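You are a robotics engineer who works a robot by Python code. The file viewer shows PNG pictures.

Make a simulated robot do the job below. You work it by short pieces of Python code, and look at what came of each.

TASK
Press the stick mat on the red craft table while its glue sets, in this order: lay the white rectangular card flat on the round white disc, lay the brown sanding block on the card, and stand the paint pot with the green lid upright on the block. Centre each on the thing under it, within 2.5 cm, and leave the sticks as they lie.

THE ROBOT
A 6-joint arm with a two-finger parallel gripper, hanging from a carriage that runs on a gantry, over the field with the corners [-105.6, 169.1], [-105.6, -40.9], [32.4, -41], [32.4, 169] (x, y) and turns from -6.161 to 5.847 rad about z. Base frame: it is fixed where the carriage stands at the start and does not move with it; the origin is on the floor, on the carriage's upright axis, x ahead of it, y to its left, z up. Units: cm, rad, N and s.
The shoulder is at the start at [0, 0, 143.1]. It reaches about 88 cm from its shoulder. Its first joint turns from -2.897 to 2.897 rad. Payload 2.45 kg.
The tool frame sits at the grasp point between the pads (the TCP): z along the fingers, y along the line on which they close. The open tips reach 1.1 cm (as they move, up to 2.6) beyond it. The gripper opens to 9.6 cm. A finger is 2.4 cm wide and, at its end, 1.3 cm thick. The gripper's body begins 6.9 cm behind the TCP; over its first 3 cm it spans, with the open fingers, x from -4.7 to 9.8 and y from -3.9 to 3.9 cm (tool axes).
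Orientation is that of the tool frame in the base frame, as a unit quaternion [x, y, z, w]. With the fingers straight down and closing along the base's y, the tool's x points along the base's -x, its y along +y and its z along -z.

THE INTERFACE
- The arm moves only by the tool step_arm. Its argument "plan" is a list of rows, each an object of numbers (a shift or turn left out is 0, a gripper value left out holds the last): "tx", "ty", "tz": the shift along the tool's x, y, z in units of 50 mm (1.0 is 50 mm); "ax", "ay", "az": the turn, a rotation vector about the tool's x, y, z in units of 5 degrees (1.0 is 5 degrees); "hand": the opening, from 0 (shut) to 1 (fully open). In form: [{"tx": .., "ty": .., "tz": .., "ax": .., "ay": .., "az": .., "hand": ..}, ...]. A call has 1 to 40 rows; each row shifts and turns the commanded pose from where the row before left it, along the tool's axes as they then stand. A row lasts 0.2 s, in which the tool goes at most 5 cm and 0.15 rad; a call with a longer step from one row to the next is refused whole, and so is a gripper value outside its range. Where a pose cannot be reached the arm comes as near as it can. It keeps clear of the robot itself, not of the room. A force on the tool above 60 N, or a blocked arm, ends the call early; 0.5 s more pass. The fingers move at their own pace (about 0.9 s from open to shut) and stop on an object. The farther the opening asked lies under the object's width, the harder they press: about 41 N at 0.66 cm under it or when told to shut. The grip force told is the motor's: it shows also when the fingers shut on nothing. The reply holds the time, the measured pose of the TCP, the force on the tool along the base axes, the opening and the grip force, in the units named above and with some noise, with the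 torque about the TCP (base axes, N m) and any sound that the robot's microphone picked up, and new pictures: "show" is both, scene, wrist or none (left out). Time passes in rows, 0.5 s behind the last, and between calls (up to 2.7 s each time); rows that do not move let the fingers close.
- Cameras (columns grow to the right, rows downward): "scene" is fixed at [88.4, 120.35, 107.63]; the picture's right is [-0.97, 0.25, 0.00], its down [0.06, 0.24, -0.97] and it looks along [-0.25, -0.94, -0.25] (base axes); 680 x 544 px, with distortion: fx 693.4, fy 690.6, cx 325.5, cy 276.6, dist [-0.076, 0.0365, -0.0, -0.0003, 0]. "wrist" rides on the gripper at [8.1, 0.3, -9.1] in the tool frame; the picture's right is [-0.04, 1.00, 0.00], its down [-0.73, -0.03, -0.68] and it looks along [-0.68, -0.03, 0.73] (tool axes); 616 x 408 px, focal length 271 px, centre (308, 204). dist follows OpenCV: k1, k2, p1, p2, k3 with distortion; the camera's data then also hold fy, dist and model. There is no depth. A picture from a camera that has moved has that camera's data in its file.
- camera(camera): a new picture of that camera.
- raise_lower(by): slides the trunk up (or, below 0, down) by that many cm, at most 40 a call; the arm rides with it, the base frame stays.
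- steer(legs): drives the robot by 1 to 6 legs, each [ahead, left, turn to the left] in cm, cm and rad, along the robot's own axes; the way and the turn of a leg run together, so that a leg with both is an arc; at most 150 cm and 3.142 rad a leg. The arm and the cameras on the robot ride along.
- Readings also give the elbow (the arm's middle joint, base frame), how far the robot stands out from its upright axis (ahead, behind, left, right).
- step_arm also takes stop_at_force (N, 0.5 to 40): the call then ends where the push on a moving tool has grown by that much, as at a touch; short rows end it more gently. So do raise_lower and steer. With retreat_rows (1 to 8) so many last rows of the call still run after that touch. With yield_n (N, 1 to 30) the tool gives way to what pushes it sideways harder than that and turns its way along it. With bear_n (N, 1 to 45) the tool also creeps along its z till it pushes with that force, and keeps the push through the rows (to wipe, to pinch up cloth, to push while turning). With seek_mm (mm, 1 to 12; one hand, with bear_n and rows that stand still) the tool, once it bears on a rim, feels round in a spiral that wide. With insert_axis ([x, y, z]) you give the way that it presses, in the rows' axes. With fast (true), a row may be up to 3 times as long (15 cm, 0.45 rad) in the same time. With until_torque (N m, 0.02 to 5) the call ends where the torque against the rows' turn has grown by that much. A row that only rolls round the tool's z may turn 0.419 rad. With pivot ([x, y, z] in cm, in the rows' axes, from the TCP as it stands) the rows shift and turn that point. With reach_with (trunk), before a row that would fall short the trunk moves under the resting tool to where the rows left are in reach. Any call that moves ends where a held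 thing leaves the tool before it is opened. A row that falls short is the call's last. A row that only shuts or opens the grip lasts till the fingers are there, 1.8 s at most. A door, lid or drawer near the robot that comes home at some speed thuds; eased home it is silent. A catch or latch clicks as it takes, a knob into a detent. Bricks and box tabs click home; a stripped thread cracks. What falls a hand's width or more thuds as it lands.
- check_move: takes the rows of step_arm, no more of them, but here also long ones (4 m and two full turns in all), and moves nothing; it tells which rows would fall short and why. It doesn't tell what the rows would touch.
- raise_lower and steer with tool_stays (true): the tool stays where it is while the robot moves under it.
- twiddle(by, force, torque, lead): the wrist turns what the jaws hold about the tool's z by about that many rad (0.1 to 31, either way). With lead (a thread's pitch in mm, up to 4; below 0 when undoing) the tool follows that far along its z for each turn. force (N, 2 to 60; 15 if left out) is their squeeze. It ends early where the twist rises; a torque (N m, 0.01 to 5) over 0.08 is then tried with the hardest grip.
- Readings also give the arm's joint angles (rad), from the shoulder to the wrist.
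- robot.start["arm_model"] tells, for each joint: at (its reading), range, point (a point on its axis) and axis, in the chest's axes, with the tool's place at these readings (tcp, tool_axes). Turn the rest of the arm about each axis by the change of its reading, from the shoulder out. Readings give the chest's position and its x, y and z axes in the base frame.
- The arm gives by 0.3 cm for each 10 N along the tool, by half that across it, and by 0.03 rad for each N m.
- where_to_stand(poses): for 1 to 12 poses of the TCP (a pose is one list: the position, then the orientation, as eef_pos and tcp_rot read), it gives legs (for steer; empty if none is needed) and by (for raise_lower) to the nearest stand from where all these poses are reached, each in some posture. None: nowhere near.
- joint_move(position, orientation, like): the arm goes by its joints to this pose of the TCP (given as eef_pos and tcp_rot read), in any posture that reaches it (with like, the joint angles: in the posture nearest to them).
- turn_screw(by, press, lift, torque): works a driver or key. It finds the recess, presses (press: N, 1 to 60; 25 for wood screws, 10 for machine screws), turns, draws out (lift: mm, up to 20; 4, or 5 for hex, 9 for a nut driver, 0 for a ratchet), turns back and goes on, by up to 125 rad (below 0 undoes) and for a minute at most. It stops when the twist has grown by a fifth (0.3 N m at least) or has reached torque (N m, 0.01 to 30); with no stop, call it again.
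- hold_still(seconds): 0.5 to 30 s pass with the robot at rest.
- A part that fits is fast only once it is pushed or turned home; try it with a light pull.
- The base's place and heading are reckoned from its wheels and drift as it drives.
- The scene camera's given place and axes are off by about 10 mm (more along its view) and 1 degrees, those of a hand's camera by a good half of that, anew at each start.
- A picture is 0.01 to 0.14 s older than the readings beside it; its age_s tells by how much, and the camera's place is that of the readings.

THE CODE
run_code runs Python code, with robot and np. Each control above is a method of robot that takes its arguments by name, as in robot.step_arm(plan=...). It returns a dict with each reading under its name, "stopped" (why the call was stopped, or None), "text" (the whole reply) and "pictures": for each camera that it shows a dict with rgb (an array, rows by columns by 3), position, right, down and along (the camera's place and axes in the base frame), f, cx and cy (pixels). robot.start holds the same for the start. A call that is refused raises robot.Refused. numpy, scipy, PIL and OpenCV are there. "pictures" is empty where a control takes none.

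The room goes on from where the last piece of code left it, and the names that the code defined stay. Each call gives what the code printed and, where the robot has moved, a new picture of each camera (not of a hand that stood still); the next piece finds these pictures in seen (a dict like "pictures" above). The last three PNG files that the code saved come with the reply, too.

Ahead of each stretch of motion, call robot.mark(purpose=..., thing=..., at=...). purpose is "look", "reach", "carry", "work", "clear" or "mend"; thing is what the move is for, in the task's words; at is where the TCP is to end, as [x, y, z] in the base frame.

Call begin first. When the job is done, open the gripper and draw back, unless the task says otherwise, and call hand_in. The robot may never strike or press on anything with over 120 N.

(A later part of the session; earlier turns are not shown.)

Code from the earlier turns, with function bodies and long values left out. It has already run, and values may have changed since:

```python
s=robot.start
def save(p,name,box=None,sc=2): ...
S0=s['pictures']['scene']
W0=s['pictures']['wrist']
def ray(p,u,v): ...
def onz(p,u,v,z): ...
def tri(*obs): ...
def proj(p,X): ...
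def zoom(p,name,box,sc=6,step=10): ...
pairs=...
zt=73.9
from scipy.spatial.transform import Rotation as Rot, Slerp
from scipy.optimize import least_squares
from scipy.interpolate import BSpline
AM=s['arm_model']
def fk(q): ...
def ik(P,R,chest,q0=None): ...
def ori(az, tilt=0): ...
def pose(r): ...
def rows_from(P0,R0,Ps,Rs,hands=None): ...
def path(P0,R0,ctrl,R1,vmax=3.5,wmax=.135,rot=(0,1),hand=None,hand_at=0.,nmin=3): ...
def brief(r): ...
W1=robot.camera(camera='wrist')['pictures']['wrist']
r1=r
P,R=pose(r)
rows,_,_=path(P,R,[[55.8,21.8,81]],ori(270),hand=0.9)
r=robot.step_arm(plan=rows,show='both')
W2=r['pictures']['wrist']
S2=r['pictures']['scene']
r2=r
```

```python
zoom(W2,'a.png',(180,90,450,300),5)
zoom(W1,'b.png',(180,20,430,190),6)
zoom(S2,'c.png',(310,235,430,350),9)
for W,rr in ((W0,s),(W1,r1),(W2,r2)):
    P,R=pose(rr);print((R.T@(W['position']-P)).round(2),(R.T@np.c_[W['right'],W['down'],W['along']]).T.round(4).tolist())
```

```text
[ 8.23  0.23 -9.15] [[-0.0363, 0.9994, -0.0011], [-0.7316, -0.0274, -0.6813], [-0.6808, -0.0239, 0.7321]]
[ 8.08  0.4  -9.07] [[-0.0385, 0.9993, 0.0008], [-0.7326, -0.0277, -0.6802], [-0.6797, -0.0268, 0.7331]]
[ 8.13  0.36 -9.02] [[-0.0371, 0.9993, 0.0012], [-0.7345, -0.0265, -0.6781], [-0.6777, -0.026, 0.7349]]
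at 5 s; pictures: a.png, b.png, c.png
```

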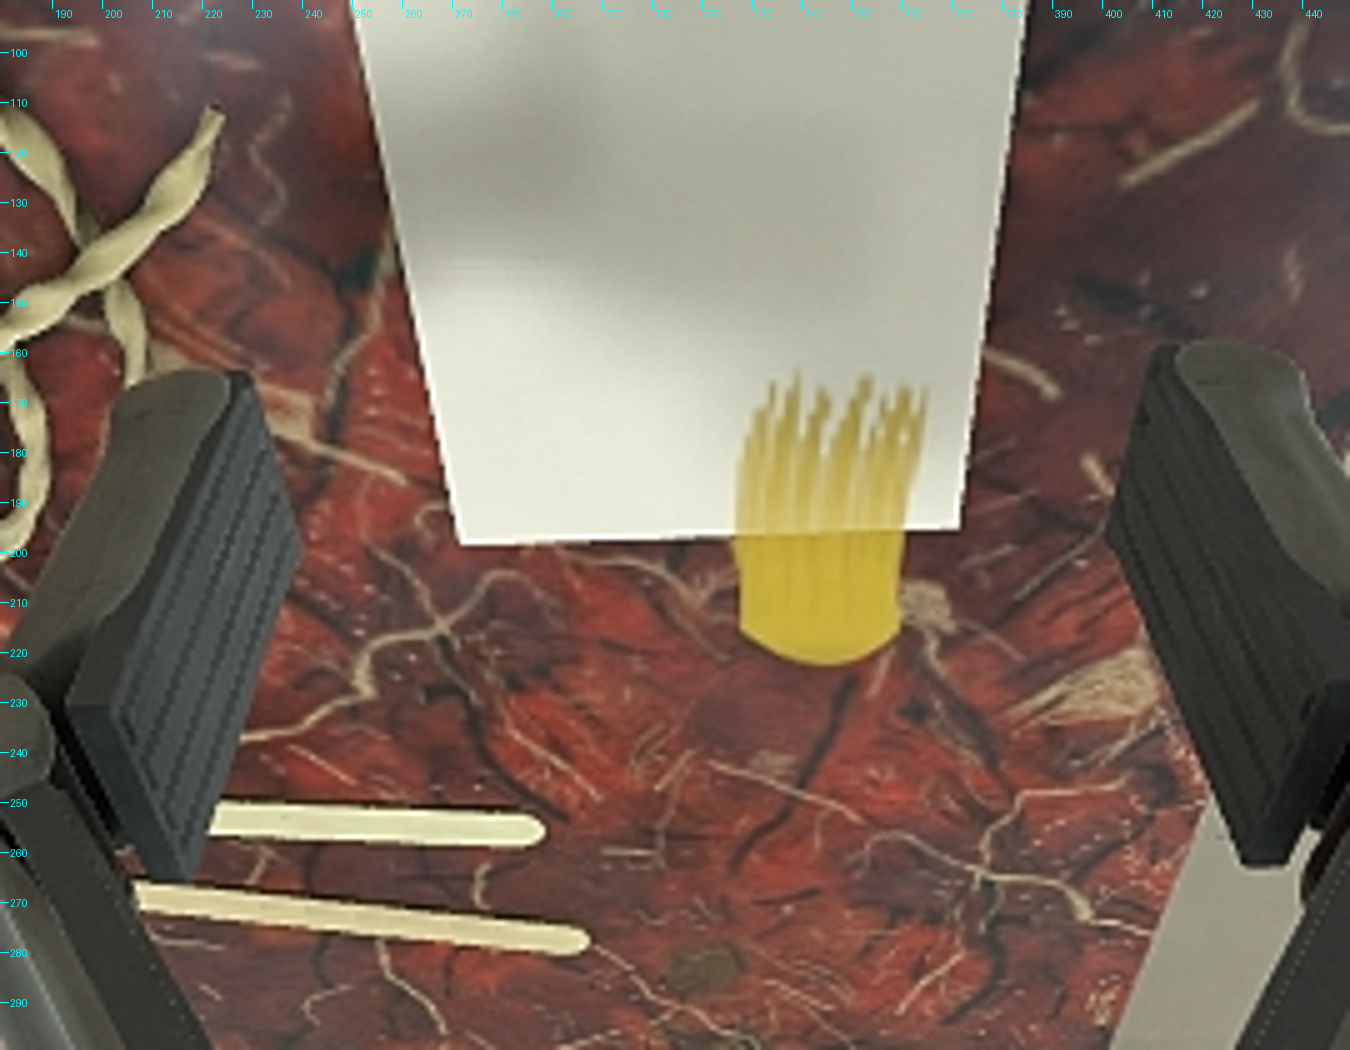

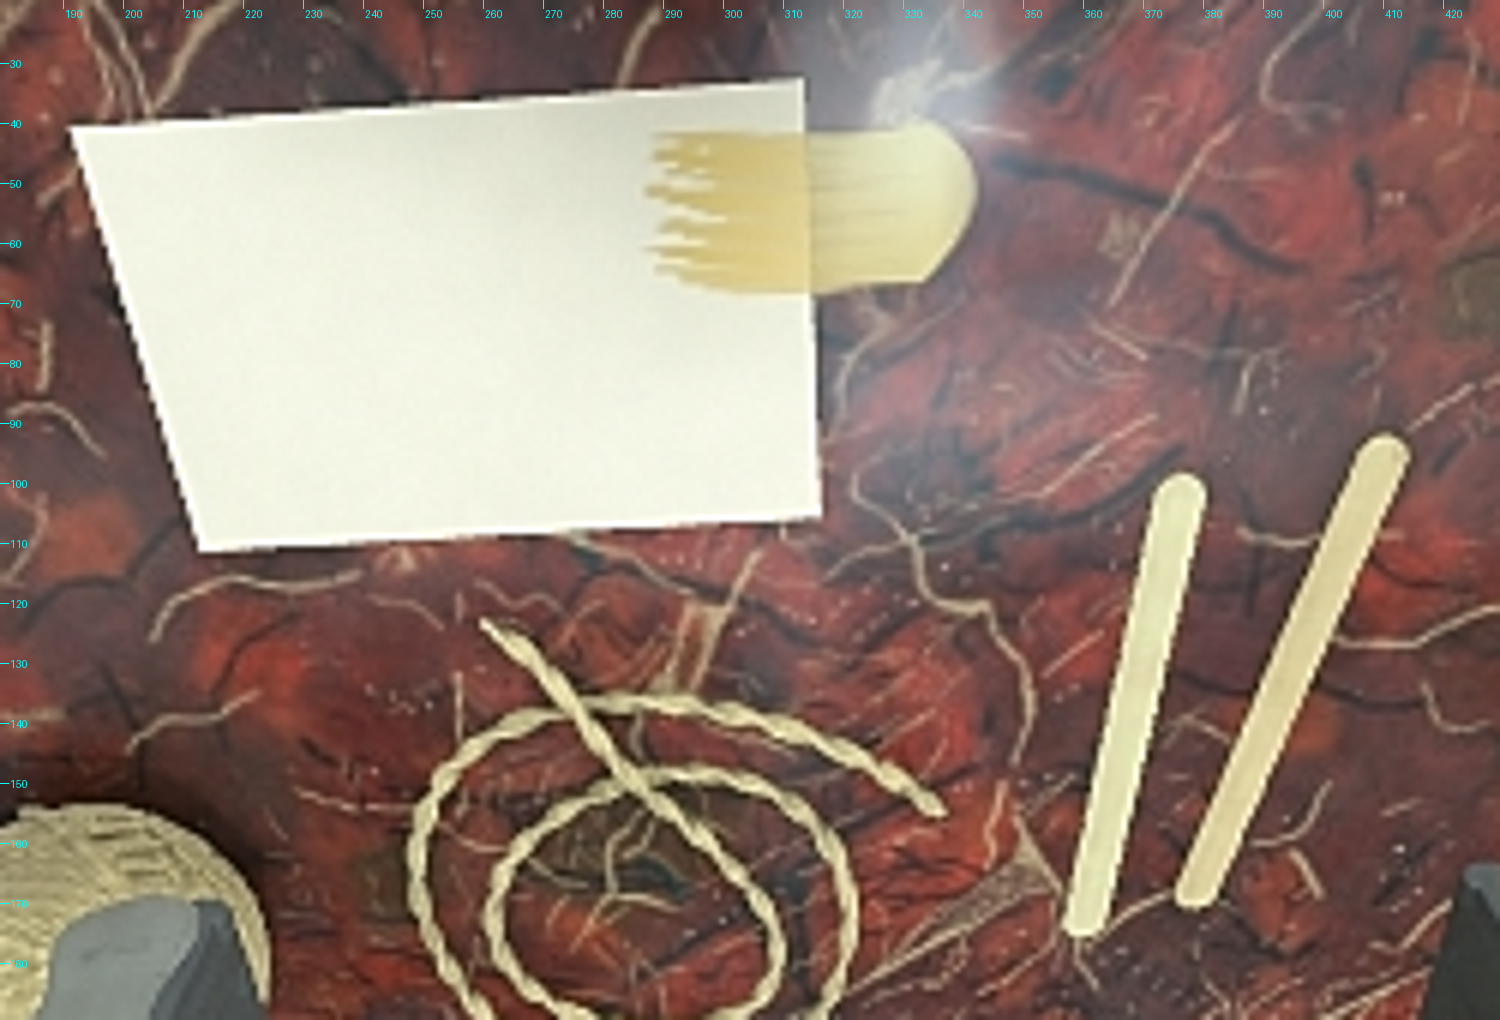

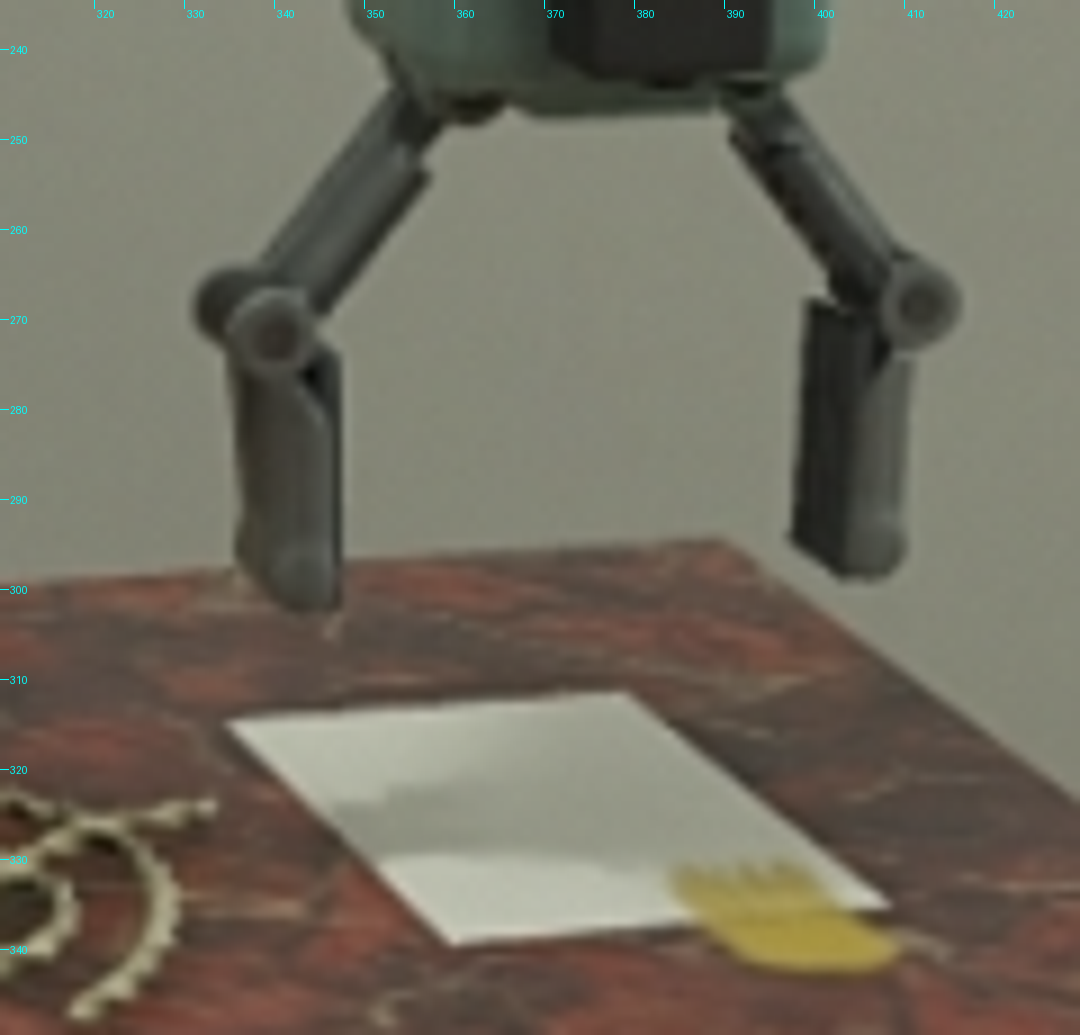

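```python
V={'S':S0,'W0':W0,'W1':W1,'W2':W2}
OB={k:{'S':a,'W0':b} for k,(a,b) in pairs.items()}
for k,q in dict(c_front_far=(190.8,40.7),c_back_far=(212.6,111.3),c_back_near=(316.3,105.4),c_front_near=(313.3,32.3),st1a=(376.5,98.2),st1b=(359.8,175.6),st2a=(411.5,92),st2b=(378.2,171),rope1=(259.8,122.8),rope2=(337,155.3)).items(): OB[k]['W1']=q
for k,q in dict(c_back_near=(271.5,198.6),c_front_near=(371.5,195),st1a=(288.5,255.7),st2a=(297.5,277.8),rope1=(223,111.3)).items(): OB[k]['W2']=q
OB['m1']={'S':(532,510.5),'W0':(562.5,233.5)};OB['m2']={'S':(538.5,493.5),'W0':(555.5,226)};OB['m3']={'S':(540.5,478.5),'W0':(547.5,219.7)}
OB['yel']={'S':(169.5,347.3),'W0':(355.3,327),'W1':(385,266.3)}
OB['grn']={'S':(99,355.7),'W1':(383,290)};OB['red']={'S':(135,334.5),'W1':(348.5,279)}
OB['brush']={'S':(231.5,366.5),'W0':(342,295),'W1':(367,220),'W2':(84,269)}
def adj(p,d):
    Rm=np.c_[p['right'],p['down'],p['along']];R2=Rm@Rot.from_rotvec(d[3:6]).as_matrix()
    q=dict(p);q['position']=p['position']+Rm@d[:3];q['right'],q['down'],q['along']=R2.T;return q
def adjb(p,d):
    Rm=Rot.from_rotvec(d[3:6]).as_matrix();q=dict(p);q['position']=p['position']+d[:3]
    for k in('right','down','along'):q[k]=Rm@p[k]
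    return q
WT=dict(position=np.array([8.13,.32,-9.08]),right=np.array([-.0373,.9993,.0003]),down=np.array([-.7329,-.0272,-.6799]),along=np.array([-.6794,-.0256,.7334]),f=270.7,cx=308.,cy=204.)
# fingertip corners in the tool frame
FT=[([1.15,4.8,1.1],(423.3,164.5)),([-1.15,4.8,1.1],(412.3,202)),([1.15,4.3,1.55],(410,159.5)),([-1.15,4.3,1.55],(400.6,195)),([1.15,-4.3,1.55],(229.5,164.5)),([-1.15,-4.3,1.55],(240,199))]
FS=[(s,[0,4.8,1.1],(588.5,194.3)),(s,[0,-4.8,1.1],(547.7,186.5)),(r2,[-1.15,4.3,1.55],(403.3,298.6)),(r2,[1.15,4.3,1.55],(397.2,295)),(r2,[-1.15,-4.3,1.55],(347.6,302.3))]
flat=['c_front_far','c_back_far','c_back_near','c_front_near']
ZT=None;SIG={}
def ba():
    names=list(OB);ws=[k for k in V if k!='S']
    X0=np.array([tri(*[(V[c],*q) for c,q in OB[n].items()])[0] for n in names])
    def un(x):
        C={'S':adj(S0,x[:6])}
        for i,w in enumerate(ws):C[w]=adjb(adj(V[w],x[6:12]),x[13+6*i:19+6*i])
        return C,dict(zip(names,x[13+6*len(ws):].reshape(-1,3)))
    def f(x):
        C,X=un(x);e=[x[:3]/1.,x[3:6]/.015,x[6:9]/.5,x[9:12]/.01]
        for i,w in enumerate(ws):
            g=SIG.get(w,.08 if w=='W0' else .15);e.append(x[13+6*i:19+6*i]/[g,g,.08,.002,.002,.003])
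        for n in names:
            for c,q in OB[n].items():e.append((proj(C[c],X[n])-q)/.6)
        wt=adj(WT,x[6:12])
        for p,q in FT:e.append((proj(wt,p)-q)/1.5)
        for rr,p,q in FS:
            P,R=pose(rr);e.append((proj(C['S'],P+R@p)-q)/1.2)
        e.append([(X[n][2]-x[12])/.02 for n in flat])
        if ZT: e.append([(x[12]-ZT)/.08])
        return np.concatenate(e)
    x0=np.r_[np.zeros(12),74,np.zeros(6*len(ws)),X0.ravel()]
    r=least_squares(f,x0,loss='soft_l1',x_scale='jac');print('rms',np.sqrt(np.mean(r.fun**2)),r.x[:13].round(3),r.x[13:13+6*len(ws)].reshape(-1,6).round(3))
    return (*un(r.x),r.x)
C,X,xx=ba()
for n in X:print(n,X[n].round(2))
w=adj(W2,xx[6:12])
for q in [(271.5,198.6),(371.5,195),(250.3,90),(384.7,90),(223,111.3)]:print(q,onz(w,*q,xx[12]).round(2))
```

```text
rms 0.39889018308616897 [-9.2600e-01 -5.4300e-01  2.6130e+00  1.0000e-02  2.0000e-03 -8.0000e-03
 -4.6300e-01 -1.6900e-01 -4.5000e-01 -7.0000e-03 -8.0000e-03 -5.0000e-03
  7.4926e+01] [[ 0.001 -0.008 -0.005 -0.     0.001  0.   ]
 [-0.044  0.03   0.015  0.    -0.001  0.   ]
 [ 0.021 -0.008  0.03   0.    -0.    -0.   ]]
c_front_far [52.17 14.3  74.93]
c_back_far [59.79 14.37 74.93]
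c_back_near [59.53 27.08 74.92]
c_front_near [51.95 26.94 74.93]
st1a [58.86 34.16 75.07]
st1b [70.18 33.22 75.11]
st2a [58.28 38.06 75.07]
st2b [69.38 35.74 75.13]
rope1 [61.41 19.96 75.18]
rope2 [66.43 29.75 75.23]
corner [46.68  4.33 74.86]
m1 [59.   73.15 75.22]
m2 [56.99 70.86 75.16]
m3 [55.42 68.63 75.13]
yel [86.64 38.37 79.83]
grn [94.65 39.25 79.77]
red [90.64 32.31 79.74]
brush [79.05 35.16 75.59]
(271.5, 198.6) [59.5  27.05 74.93]
(371.5, 195) [51.93 26.91 74.93]
(250.3, 90) [59.6  18.89 74.93]
(384.7, 90) [52.11 19.16 74.93]
(223, 111.3) [61.46 20.06 74.93]
at 5 s; pictures: none, as the robot has not moved
```

```python
P,R=pose(r)
rows,_,_=path(P,R,[[55.83,20.7,77.6]],ori(271),vmax=1.5,hand=0.86)
r=robot.step_arm(plan=rows,show='both');brief(r)
W3=r['pictures']['wrist'];r3=r
zoom(W3,'a.png',(180,90,450,300),5)
```

```text
{'stopped': None, 't': 6.3, 'eef_pos': [55.96, 20.7, 77.56], 'tcp_rot': [0.712, -0.702, -0.003, -0.001], 'ft_force': [0.2, 0.4, 0.0], 'ft_torque': [-0.01, 0.04, 0.02], 'grip_width': 8.26, 'gripper_force': 0.0, 'robot x, y, heading': [25.43, -3.01, 0.004], 'chest position': [25.34, -3.04, 143.22], 'joint angles': [-0.656, 0.166, 0.0, 1.22, 0.007, -1.386, -0.932]}
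["joints allow a turn about the tool's z of: [3.84, -1.92]"]
at 6 s; pictures: scene, wrist, a.png
```

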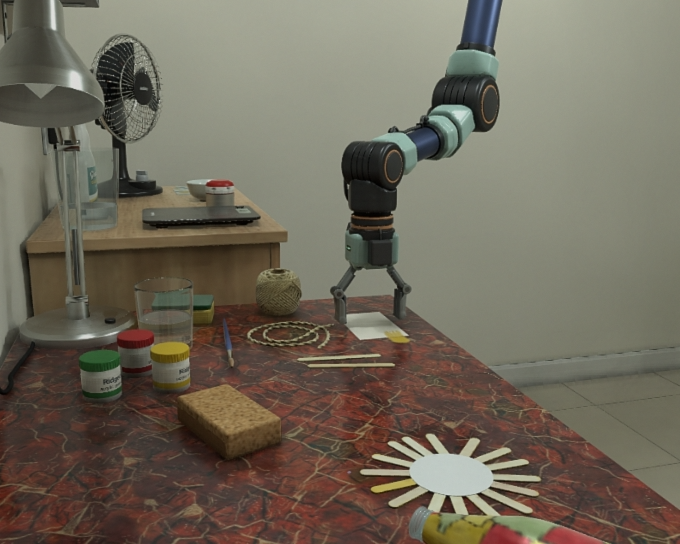

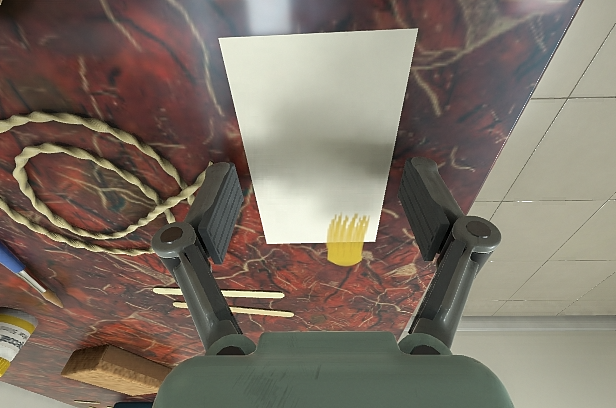

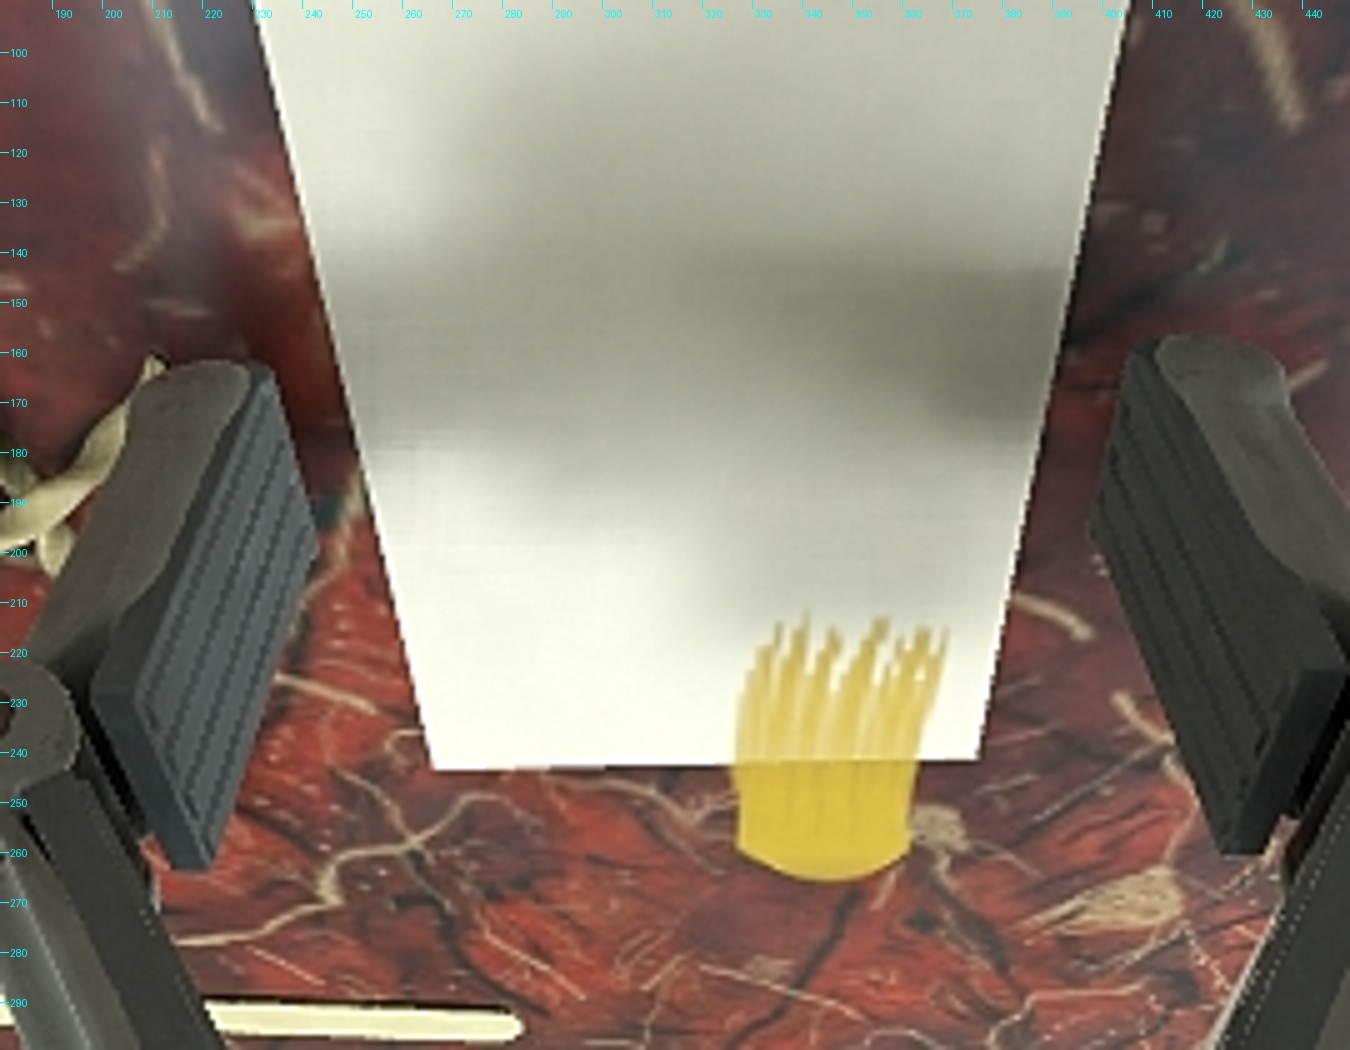

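```python
r=robot.step_arm(plan=[{'tz':.06}]*2+[{'tz':.02}]*9,stop_at_force=3,show='both');brief(r)
W4=r['pictures']['wrist'];r4=r
zoom(W4,'a.png',(180,90,450,300),5)
zoom(r['pictures']['scene'],'b.png',(310,255,430,350),9)
print(pose(r)[1].round(4))
```

```text
{'stopped': "stopped in row 8: the force on the tool changed by as much as was asked; the commanded pose now lies on the row's line, as far along as the tool got", 't': 8.4, 'eef_pos': [55.86, 20.66, 76.63], 'tcp_rot': [0.713, -0.701, -0.001, -0.002], 'ft_force': [-1.1, -0.6, 0.9], 'ft_torque': [-0.06, -0.09, -0.03], 'grip_width': 8.26, 'gripper_force': 0.0, 'robot x, y, heading': [25.43, -3.01, 0.004], 'chest position': [25.33, -3.05, 143.22], 'joint angles': [-0.656, 0.175, 0.0, 1.18, 0.005, -1.351, -0.932]}
["joints allow a turn about the tool's z of: [3.84, -1.92]", "stopped in row 8: the force on the tool changed by as much as was asked; the commanded pose now lies on the row's line, as far along as the tool got"]
[[ 0.017  -0.9999  0.0014]
 [-0.9998 -0.017   0.0043]
 [-0.0042 -0.0015 -1.    ]]
at 8 s; pictures: scene, wrist, a.png, b.png
```

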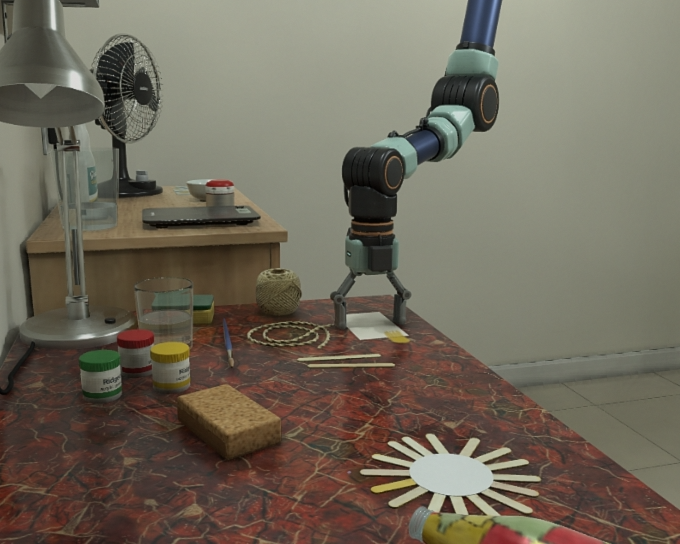

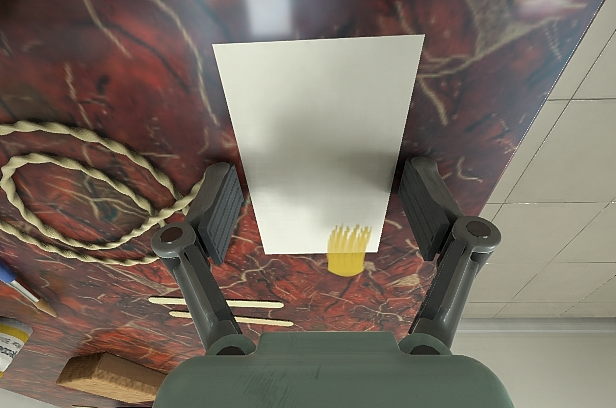

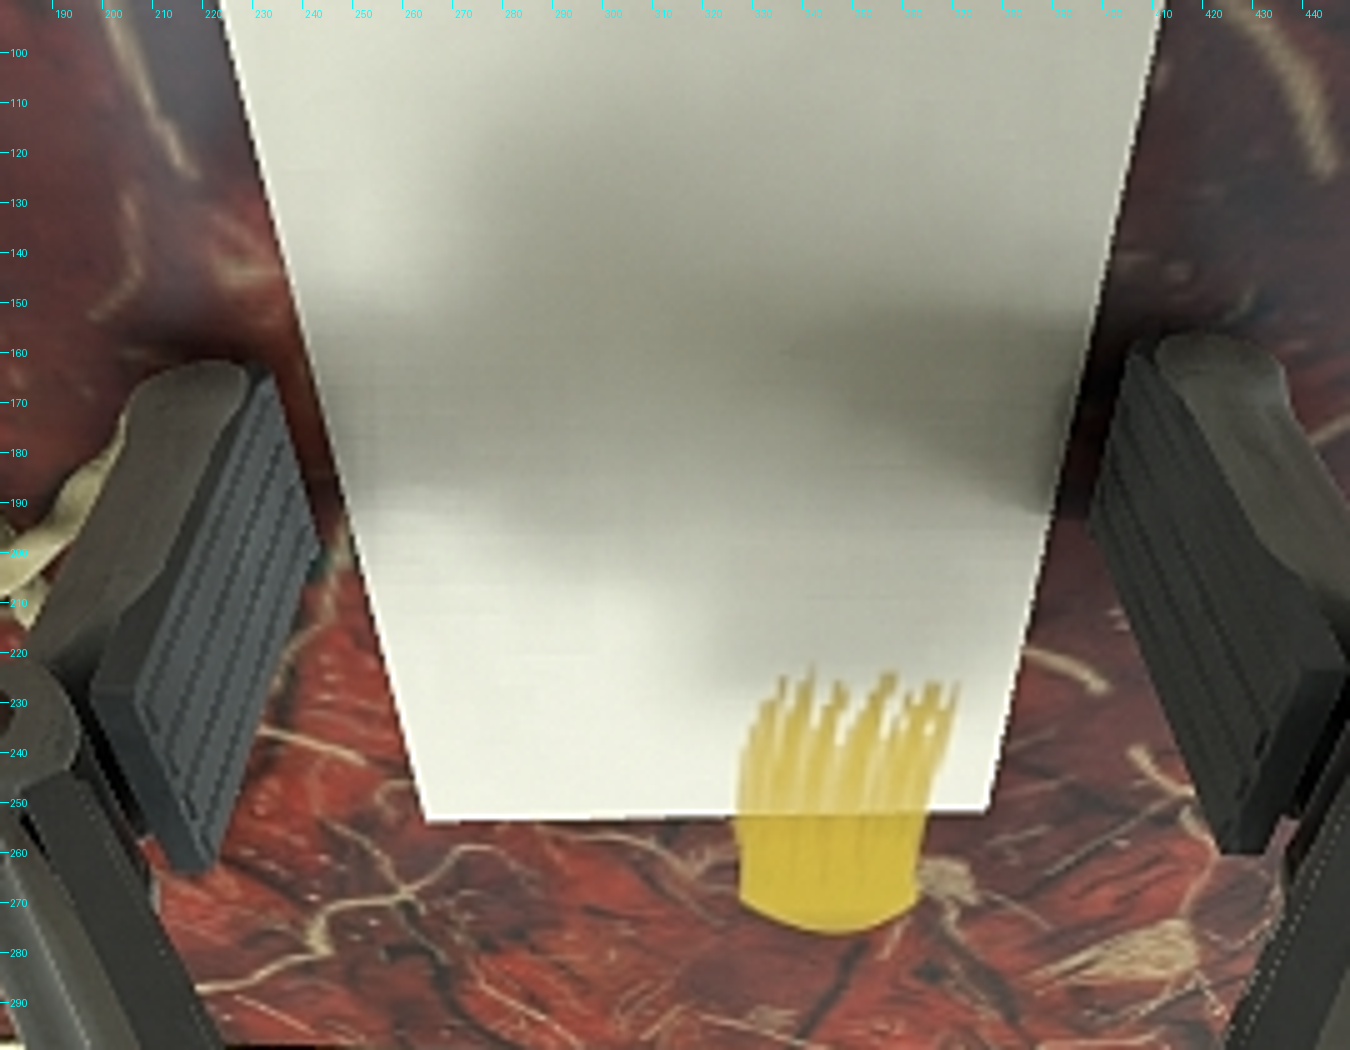

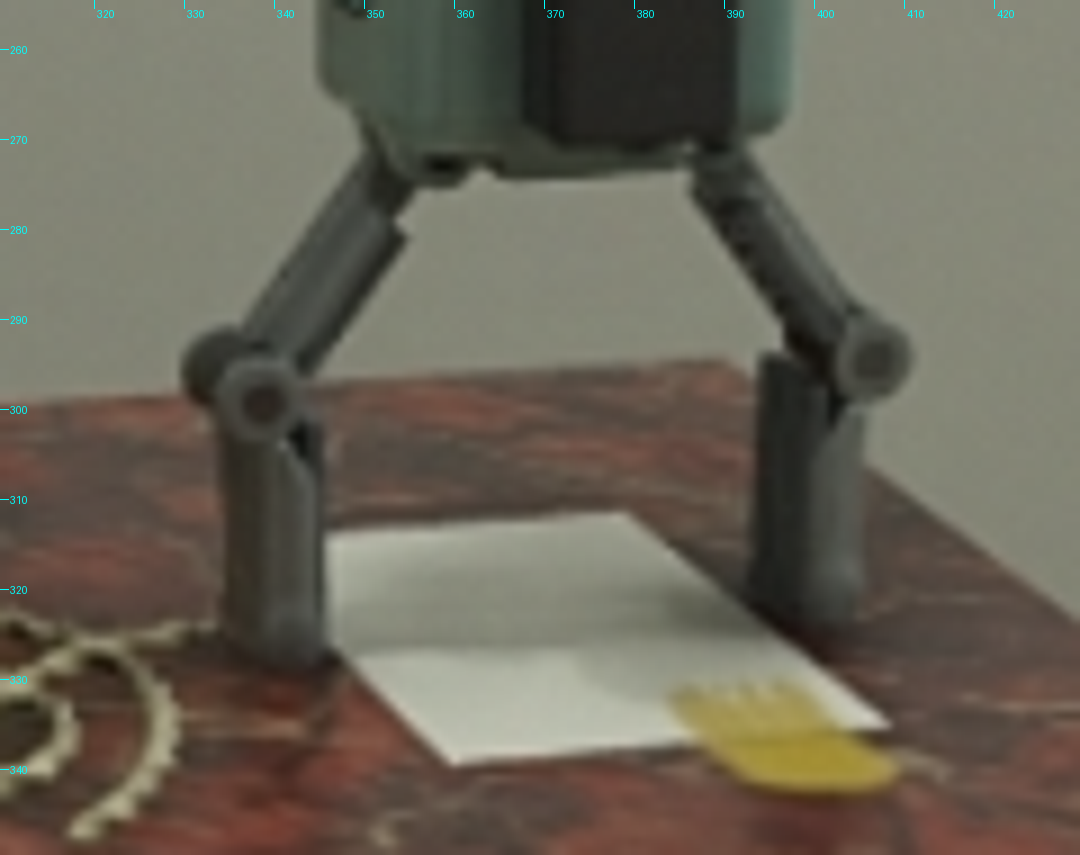

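```python
r=robot.step_arm(plan=[{'hand':.774},{},{}],show='both');brief(r)
W5=r['pictures']['wrist'];r5=r
zoom(W5,'a.png',(180,90,450,300),5)
zoom(r['pictures']['scene'],'b.png',(310,255,430,350),9)
```

```text
{'stopped': None, 't': 9.4, 'eef_pos': [55.87, 20.62, 76.93], 'tcp_rot': [0.716, -0.698, -0.002, 0.0], 'ft_force': [-0.2, -1.3, 8.3], 'ft_torque': [-0.09, 0.0, -0.02], 'grip_width': 7.49, 'gripper_force': 3.2, 'robot x, y, heading': [25.43, -3.01, 0.004], 'chest position': [25.32, -3.02, 143.14], 'joint angles': [-0.66, 0.171, 0.0, 1.192, 0.003, -1.361, -0.935]}
['mean force: [-0.62, -0.58, 5.96]', "joints allow a turn about the tool's z of: [3.84, -1.92]"]
at 9 s; pictures: scene, wrist, a.png, b.png
```

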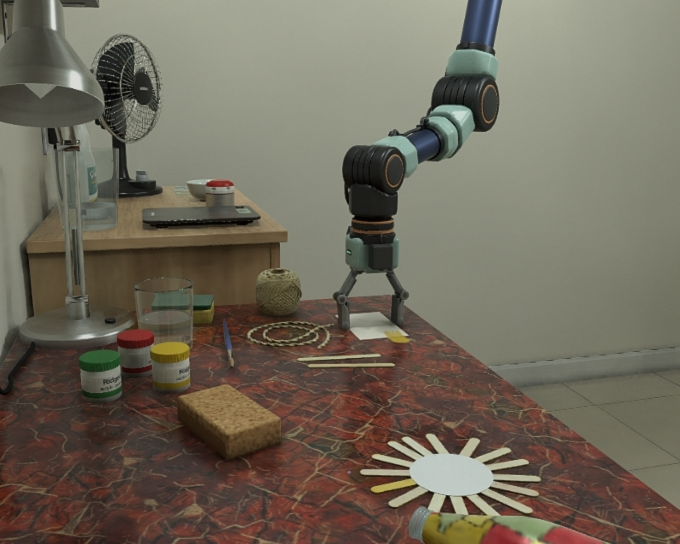

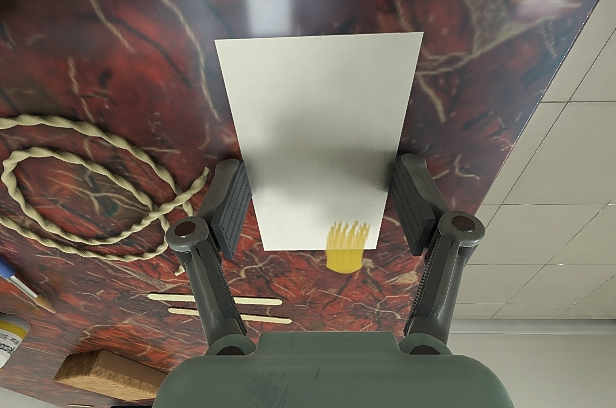

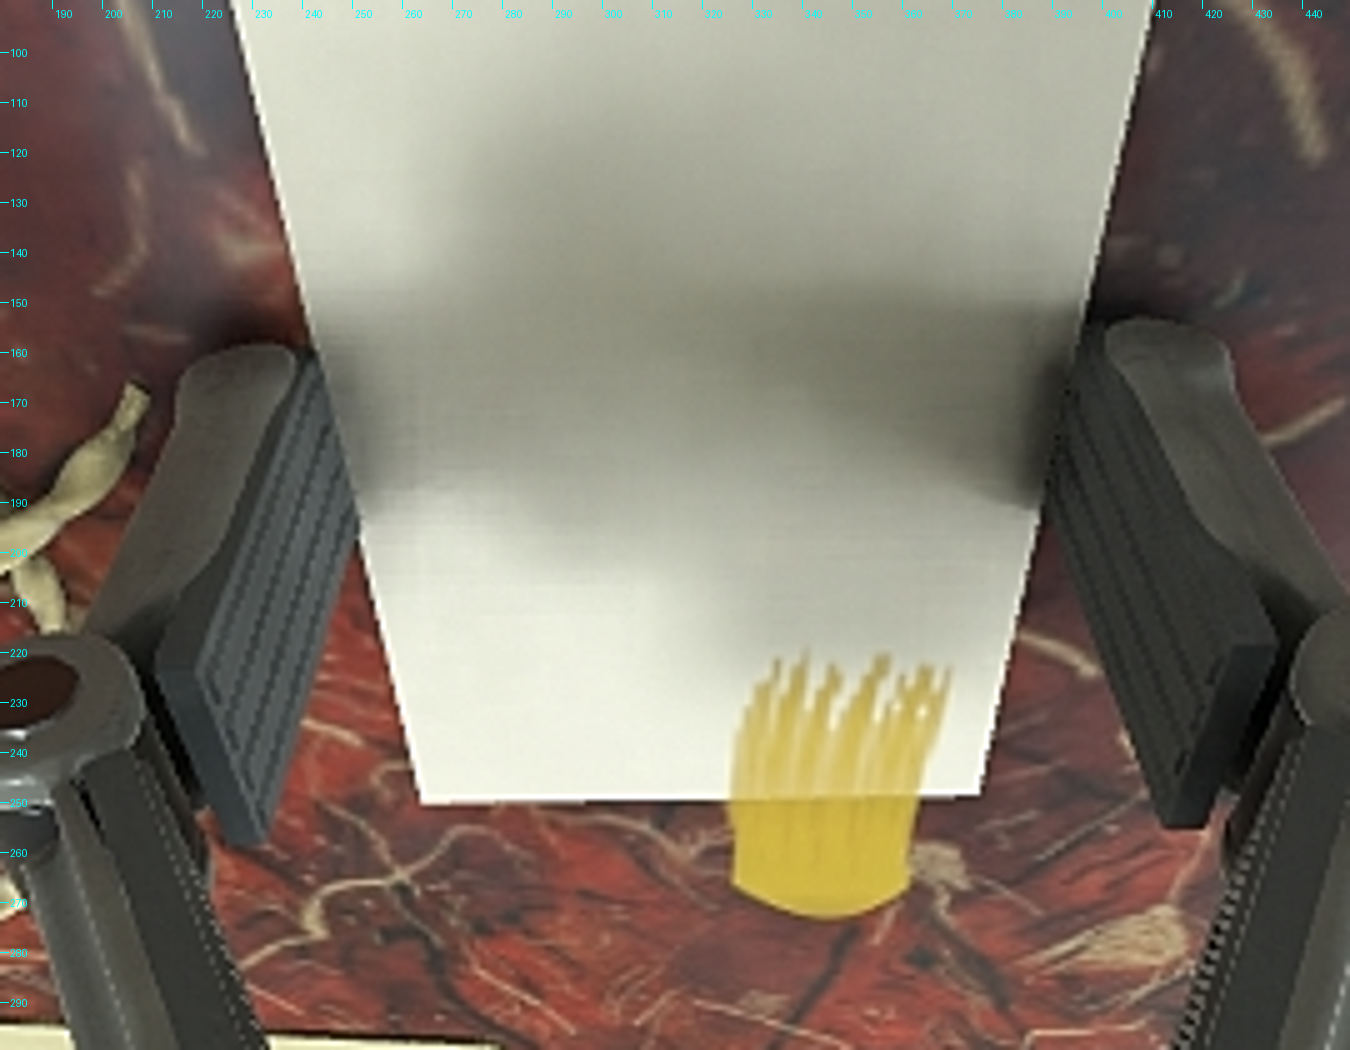

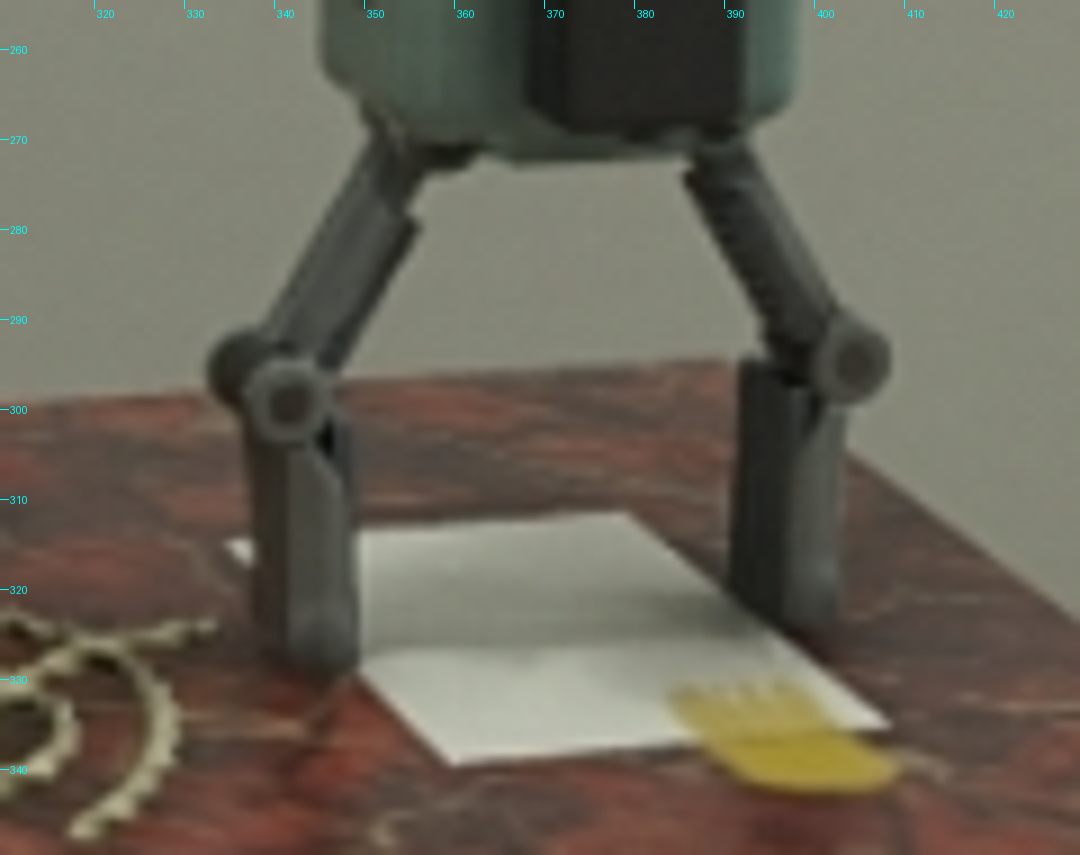

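```python
robot.mark(purpose='carry',thing='white rectangular card',at=[62.4,66.5,77.4])
r=robot.step_arm(plan=[{'tz':-.03},{'tz':-.04},{'tz':-.06},{'tz':-.1},{'tz':-.1},{'tz':-.05}],show='both');brief(r)
W6=r['pictures']['wrist'];r6=r
zoom(W6,'a.png',(180,90,450,300),5)
zoom(r['pictures']['scene'],'b.png',(310,255,430,350),9)
```

```text
{'stopped': 'stopped in row 4: the held thing left the tool; the commanded pose is now the measured one', 't': 10.5, 'eef_pos': [55.73, 20.61, 77.42], 'tcp_rot': [0.716, -0.698, -0.003, -0.001], 'ft_force': [0.4, -0.9, 0.7], 'ft_torque': [0.02, 0.02, 0.02], 'grip_width': 7.39, 'gripper_force': 0.2, 'robot x, y, heading': [25.43, -3.01, 0.004], 'chest position': [25.3, -3.03, 143.14], 'joint angles': [-0.658, 0.162, 0.0, 1.223, 0.005, -1.382, -0.939]}
["joints allow a turn about the tool's z of: [3.84, -1.92]", 'stopped in row 4: the held thing left the tool; the commanded pose is now the measured one']
at 10 s; pictures: scene, wrist, a.png, b.png
```

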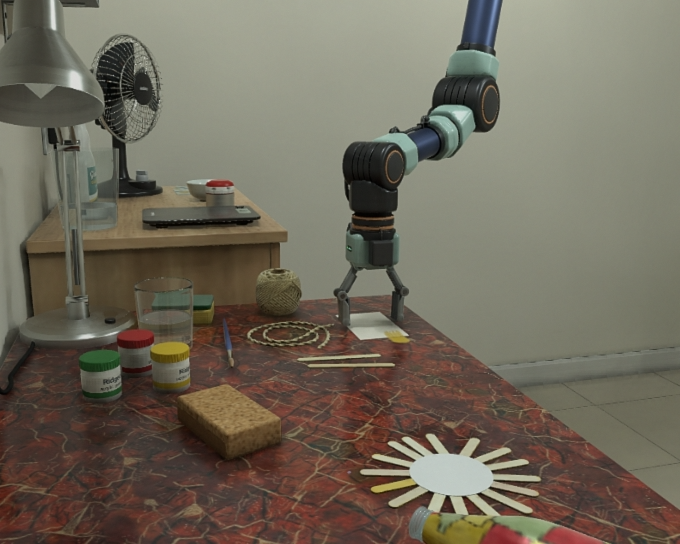

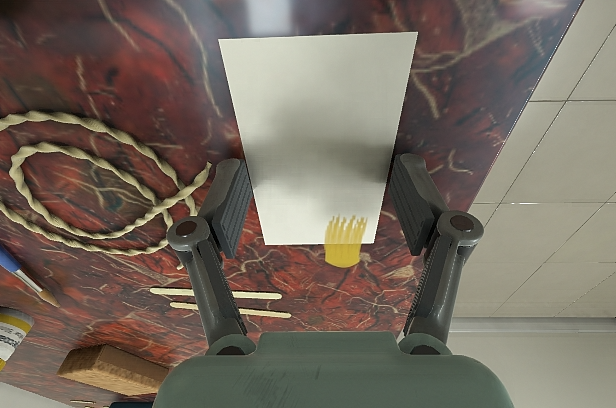

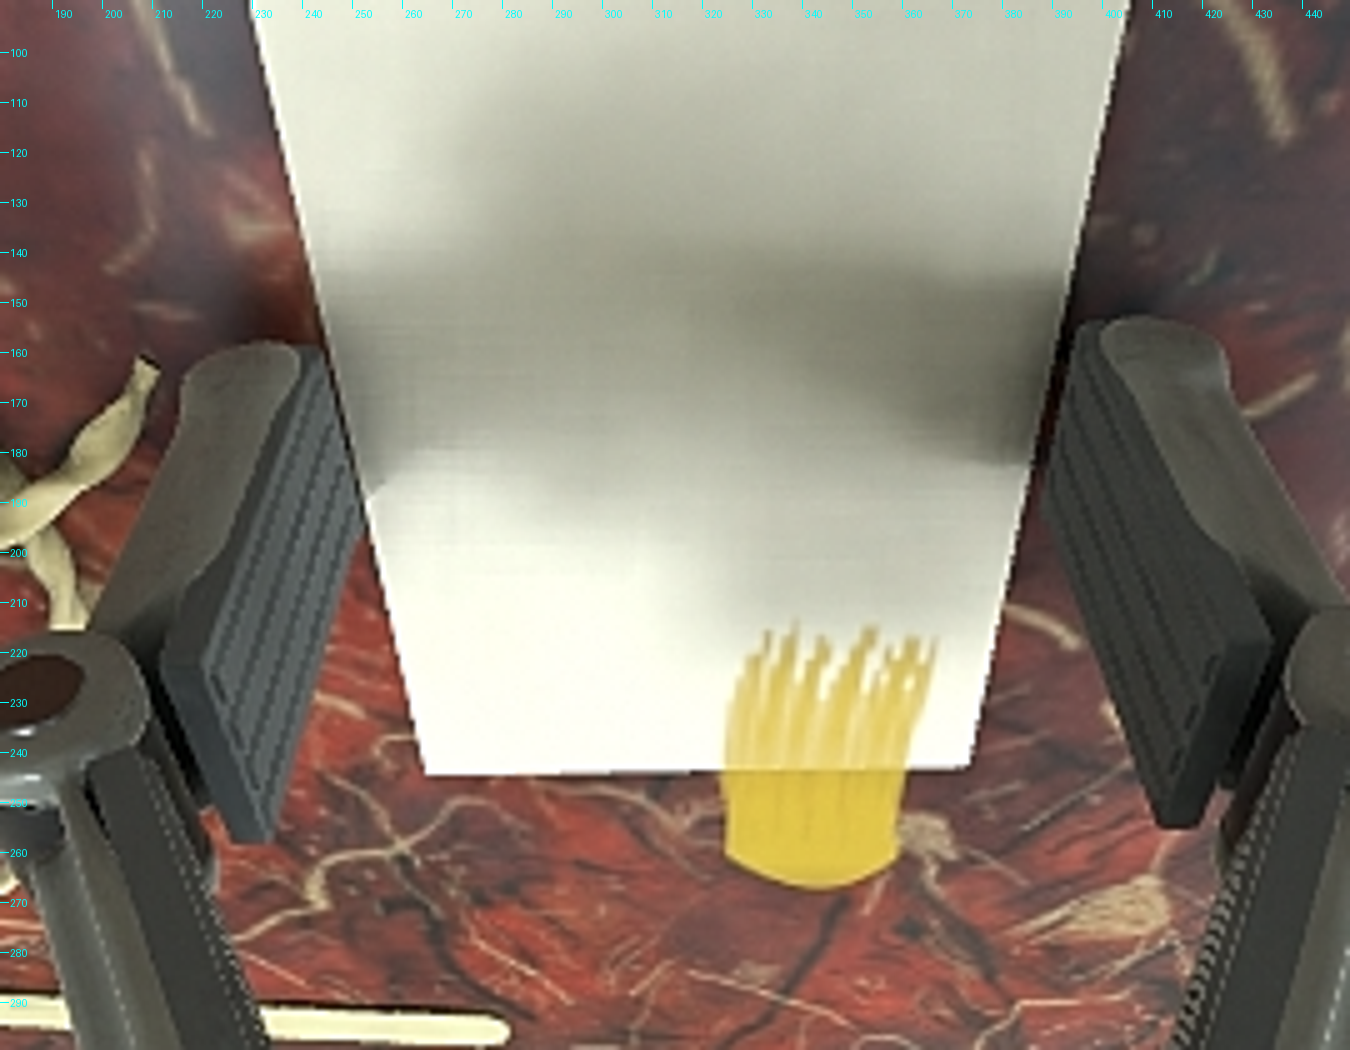

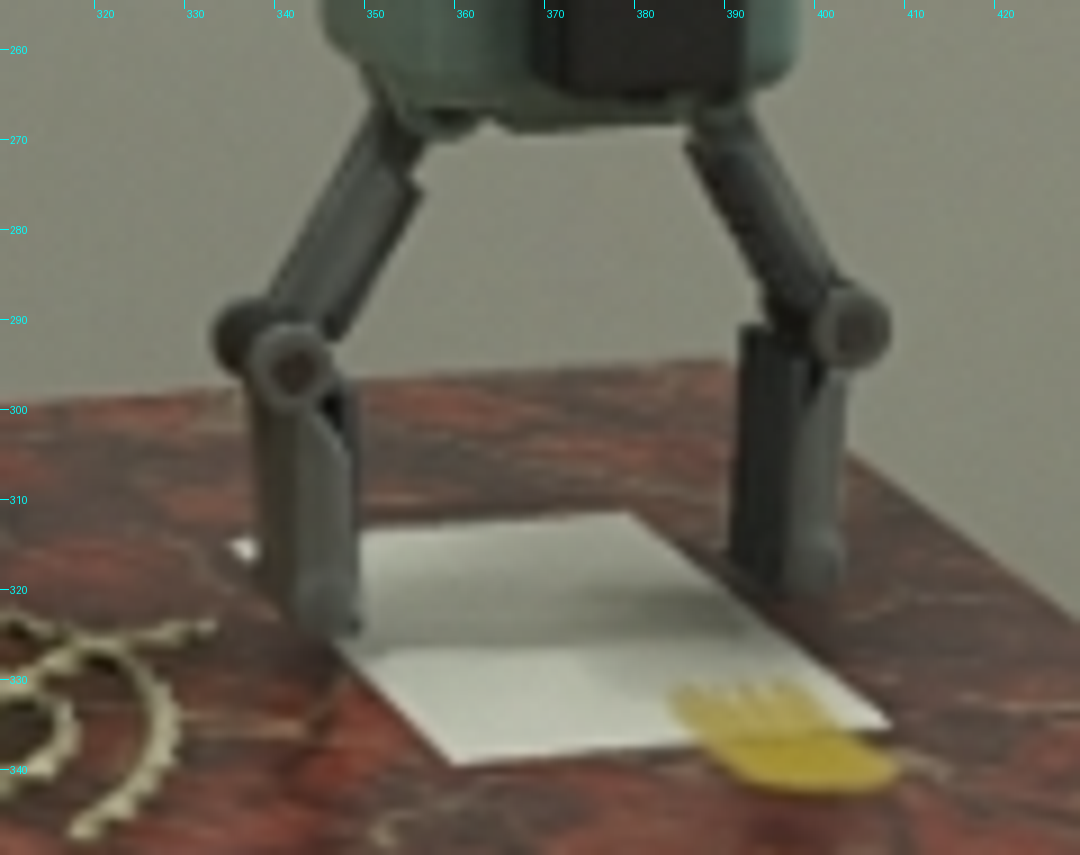

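```python
ZT=75.0
V['W3']=W3
for k,q in dict(c_back_near=(266.2,243.6),c_front_near=(375,241.2),c_back_far=(218.5,38),c_front_far=(417.3,28.2)).items(): OB[k]['W3']=q
C,X,xx=ba()
for n in flat+['corner']:print(n,X[n].round(2))
print('table end',[onz(C['W1'],*q,75).round(1) for q in [(76,0),(115,82),(135,120),(160,172)]],[onz(C['S'],*q,75).round(1) for q in [(302,299.7),(345,297),(388,294.4)]])
print('dresser corner',tri((C['S'],287,231),(C['W0'],124,297),(C['W1'],25,197)))
print('knob',tri((C['W0'],53,243),(C['W1'],65,75)))
print(ik(np.array([56,2.3,76.5]),ori(271),np.array([25.3,-3,143.1]),[-.2,.2,0,1.2,0,-1.4,-1.3]),ik(np.array([56,2.3,83]),ori(271),np.array([25.3,-3,143.1]),[-.2,.2,0,1.2,0,-1.4,-1.3]))
zoom(W1,'a.png',(0,0,240,220),5)
```

```text
rms 0.4071140579682406 [-8.3400e-01 -5.6900e-01  2.5760e+00  1.0000e-02  1.0000e-03 -8.0000e-03
 -4.9300e-01 -1.5200e-01 -4.9000e-01 -7.0000e-03 -7.0000e-03 -5.0000e-03
  7.4943e+01] [[ 0.01  -0.01  -0.007 -0.     0.001  0.   ]
 [-0.021  0.037  0.002  0.    -0.001  0.   ]
 [ 0.021  0.02   0.032  0.001 -0.    -0.   ]
 [-0.027 -0.037  0.068  0.     0.     0.   ]]
c_front_far [52.2  14.31 74.94]
c_back_far [59.74 14.45 74.95]
c_back_near [59.54 27.11 74.94]
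c_front_near [51.94 26.97 74.94]
corner [46.69  4.35 74.86]
table end [array([48.4,  4.6, 75. ]), array([55.9,  4.3, 75. ]), array([60.5,  4.4, 75. ]), array([68.6,  4.2, 75. ])] [array([63. ,  4.7, 75. ]), array([55.2,  4.7, 75. ]), array([47.2,  4.8, 75. ])]
dresser corner (array([63.63, -4.2 , 84.94]), [0.66, 1.14, 0.5])
knob (array([50.79, -1.4 , 81.67]), [5.66, 5.66])
(array([-0.17, -0.05, -0.  ,  1.45,  0.  , -1.4 , -1.42]), 0.0, [array([ 27.1,  -2.7, 107.6]), array([56. ,  2.3, 98.7])]) (array([-0.17, -0.08,  0.  ,  1.7 ,  0.  , -1.61, -1.42]), 0.0, [array([ 25.9,  -2.9, 107.5]), array([ 56. ,   2.3, 105.2])])
at 10 s; pictures: a.png
```

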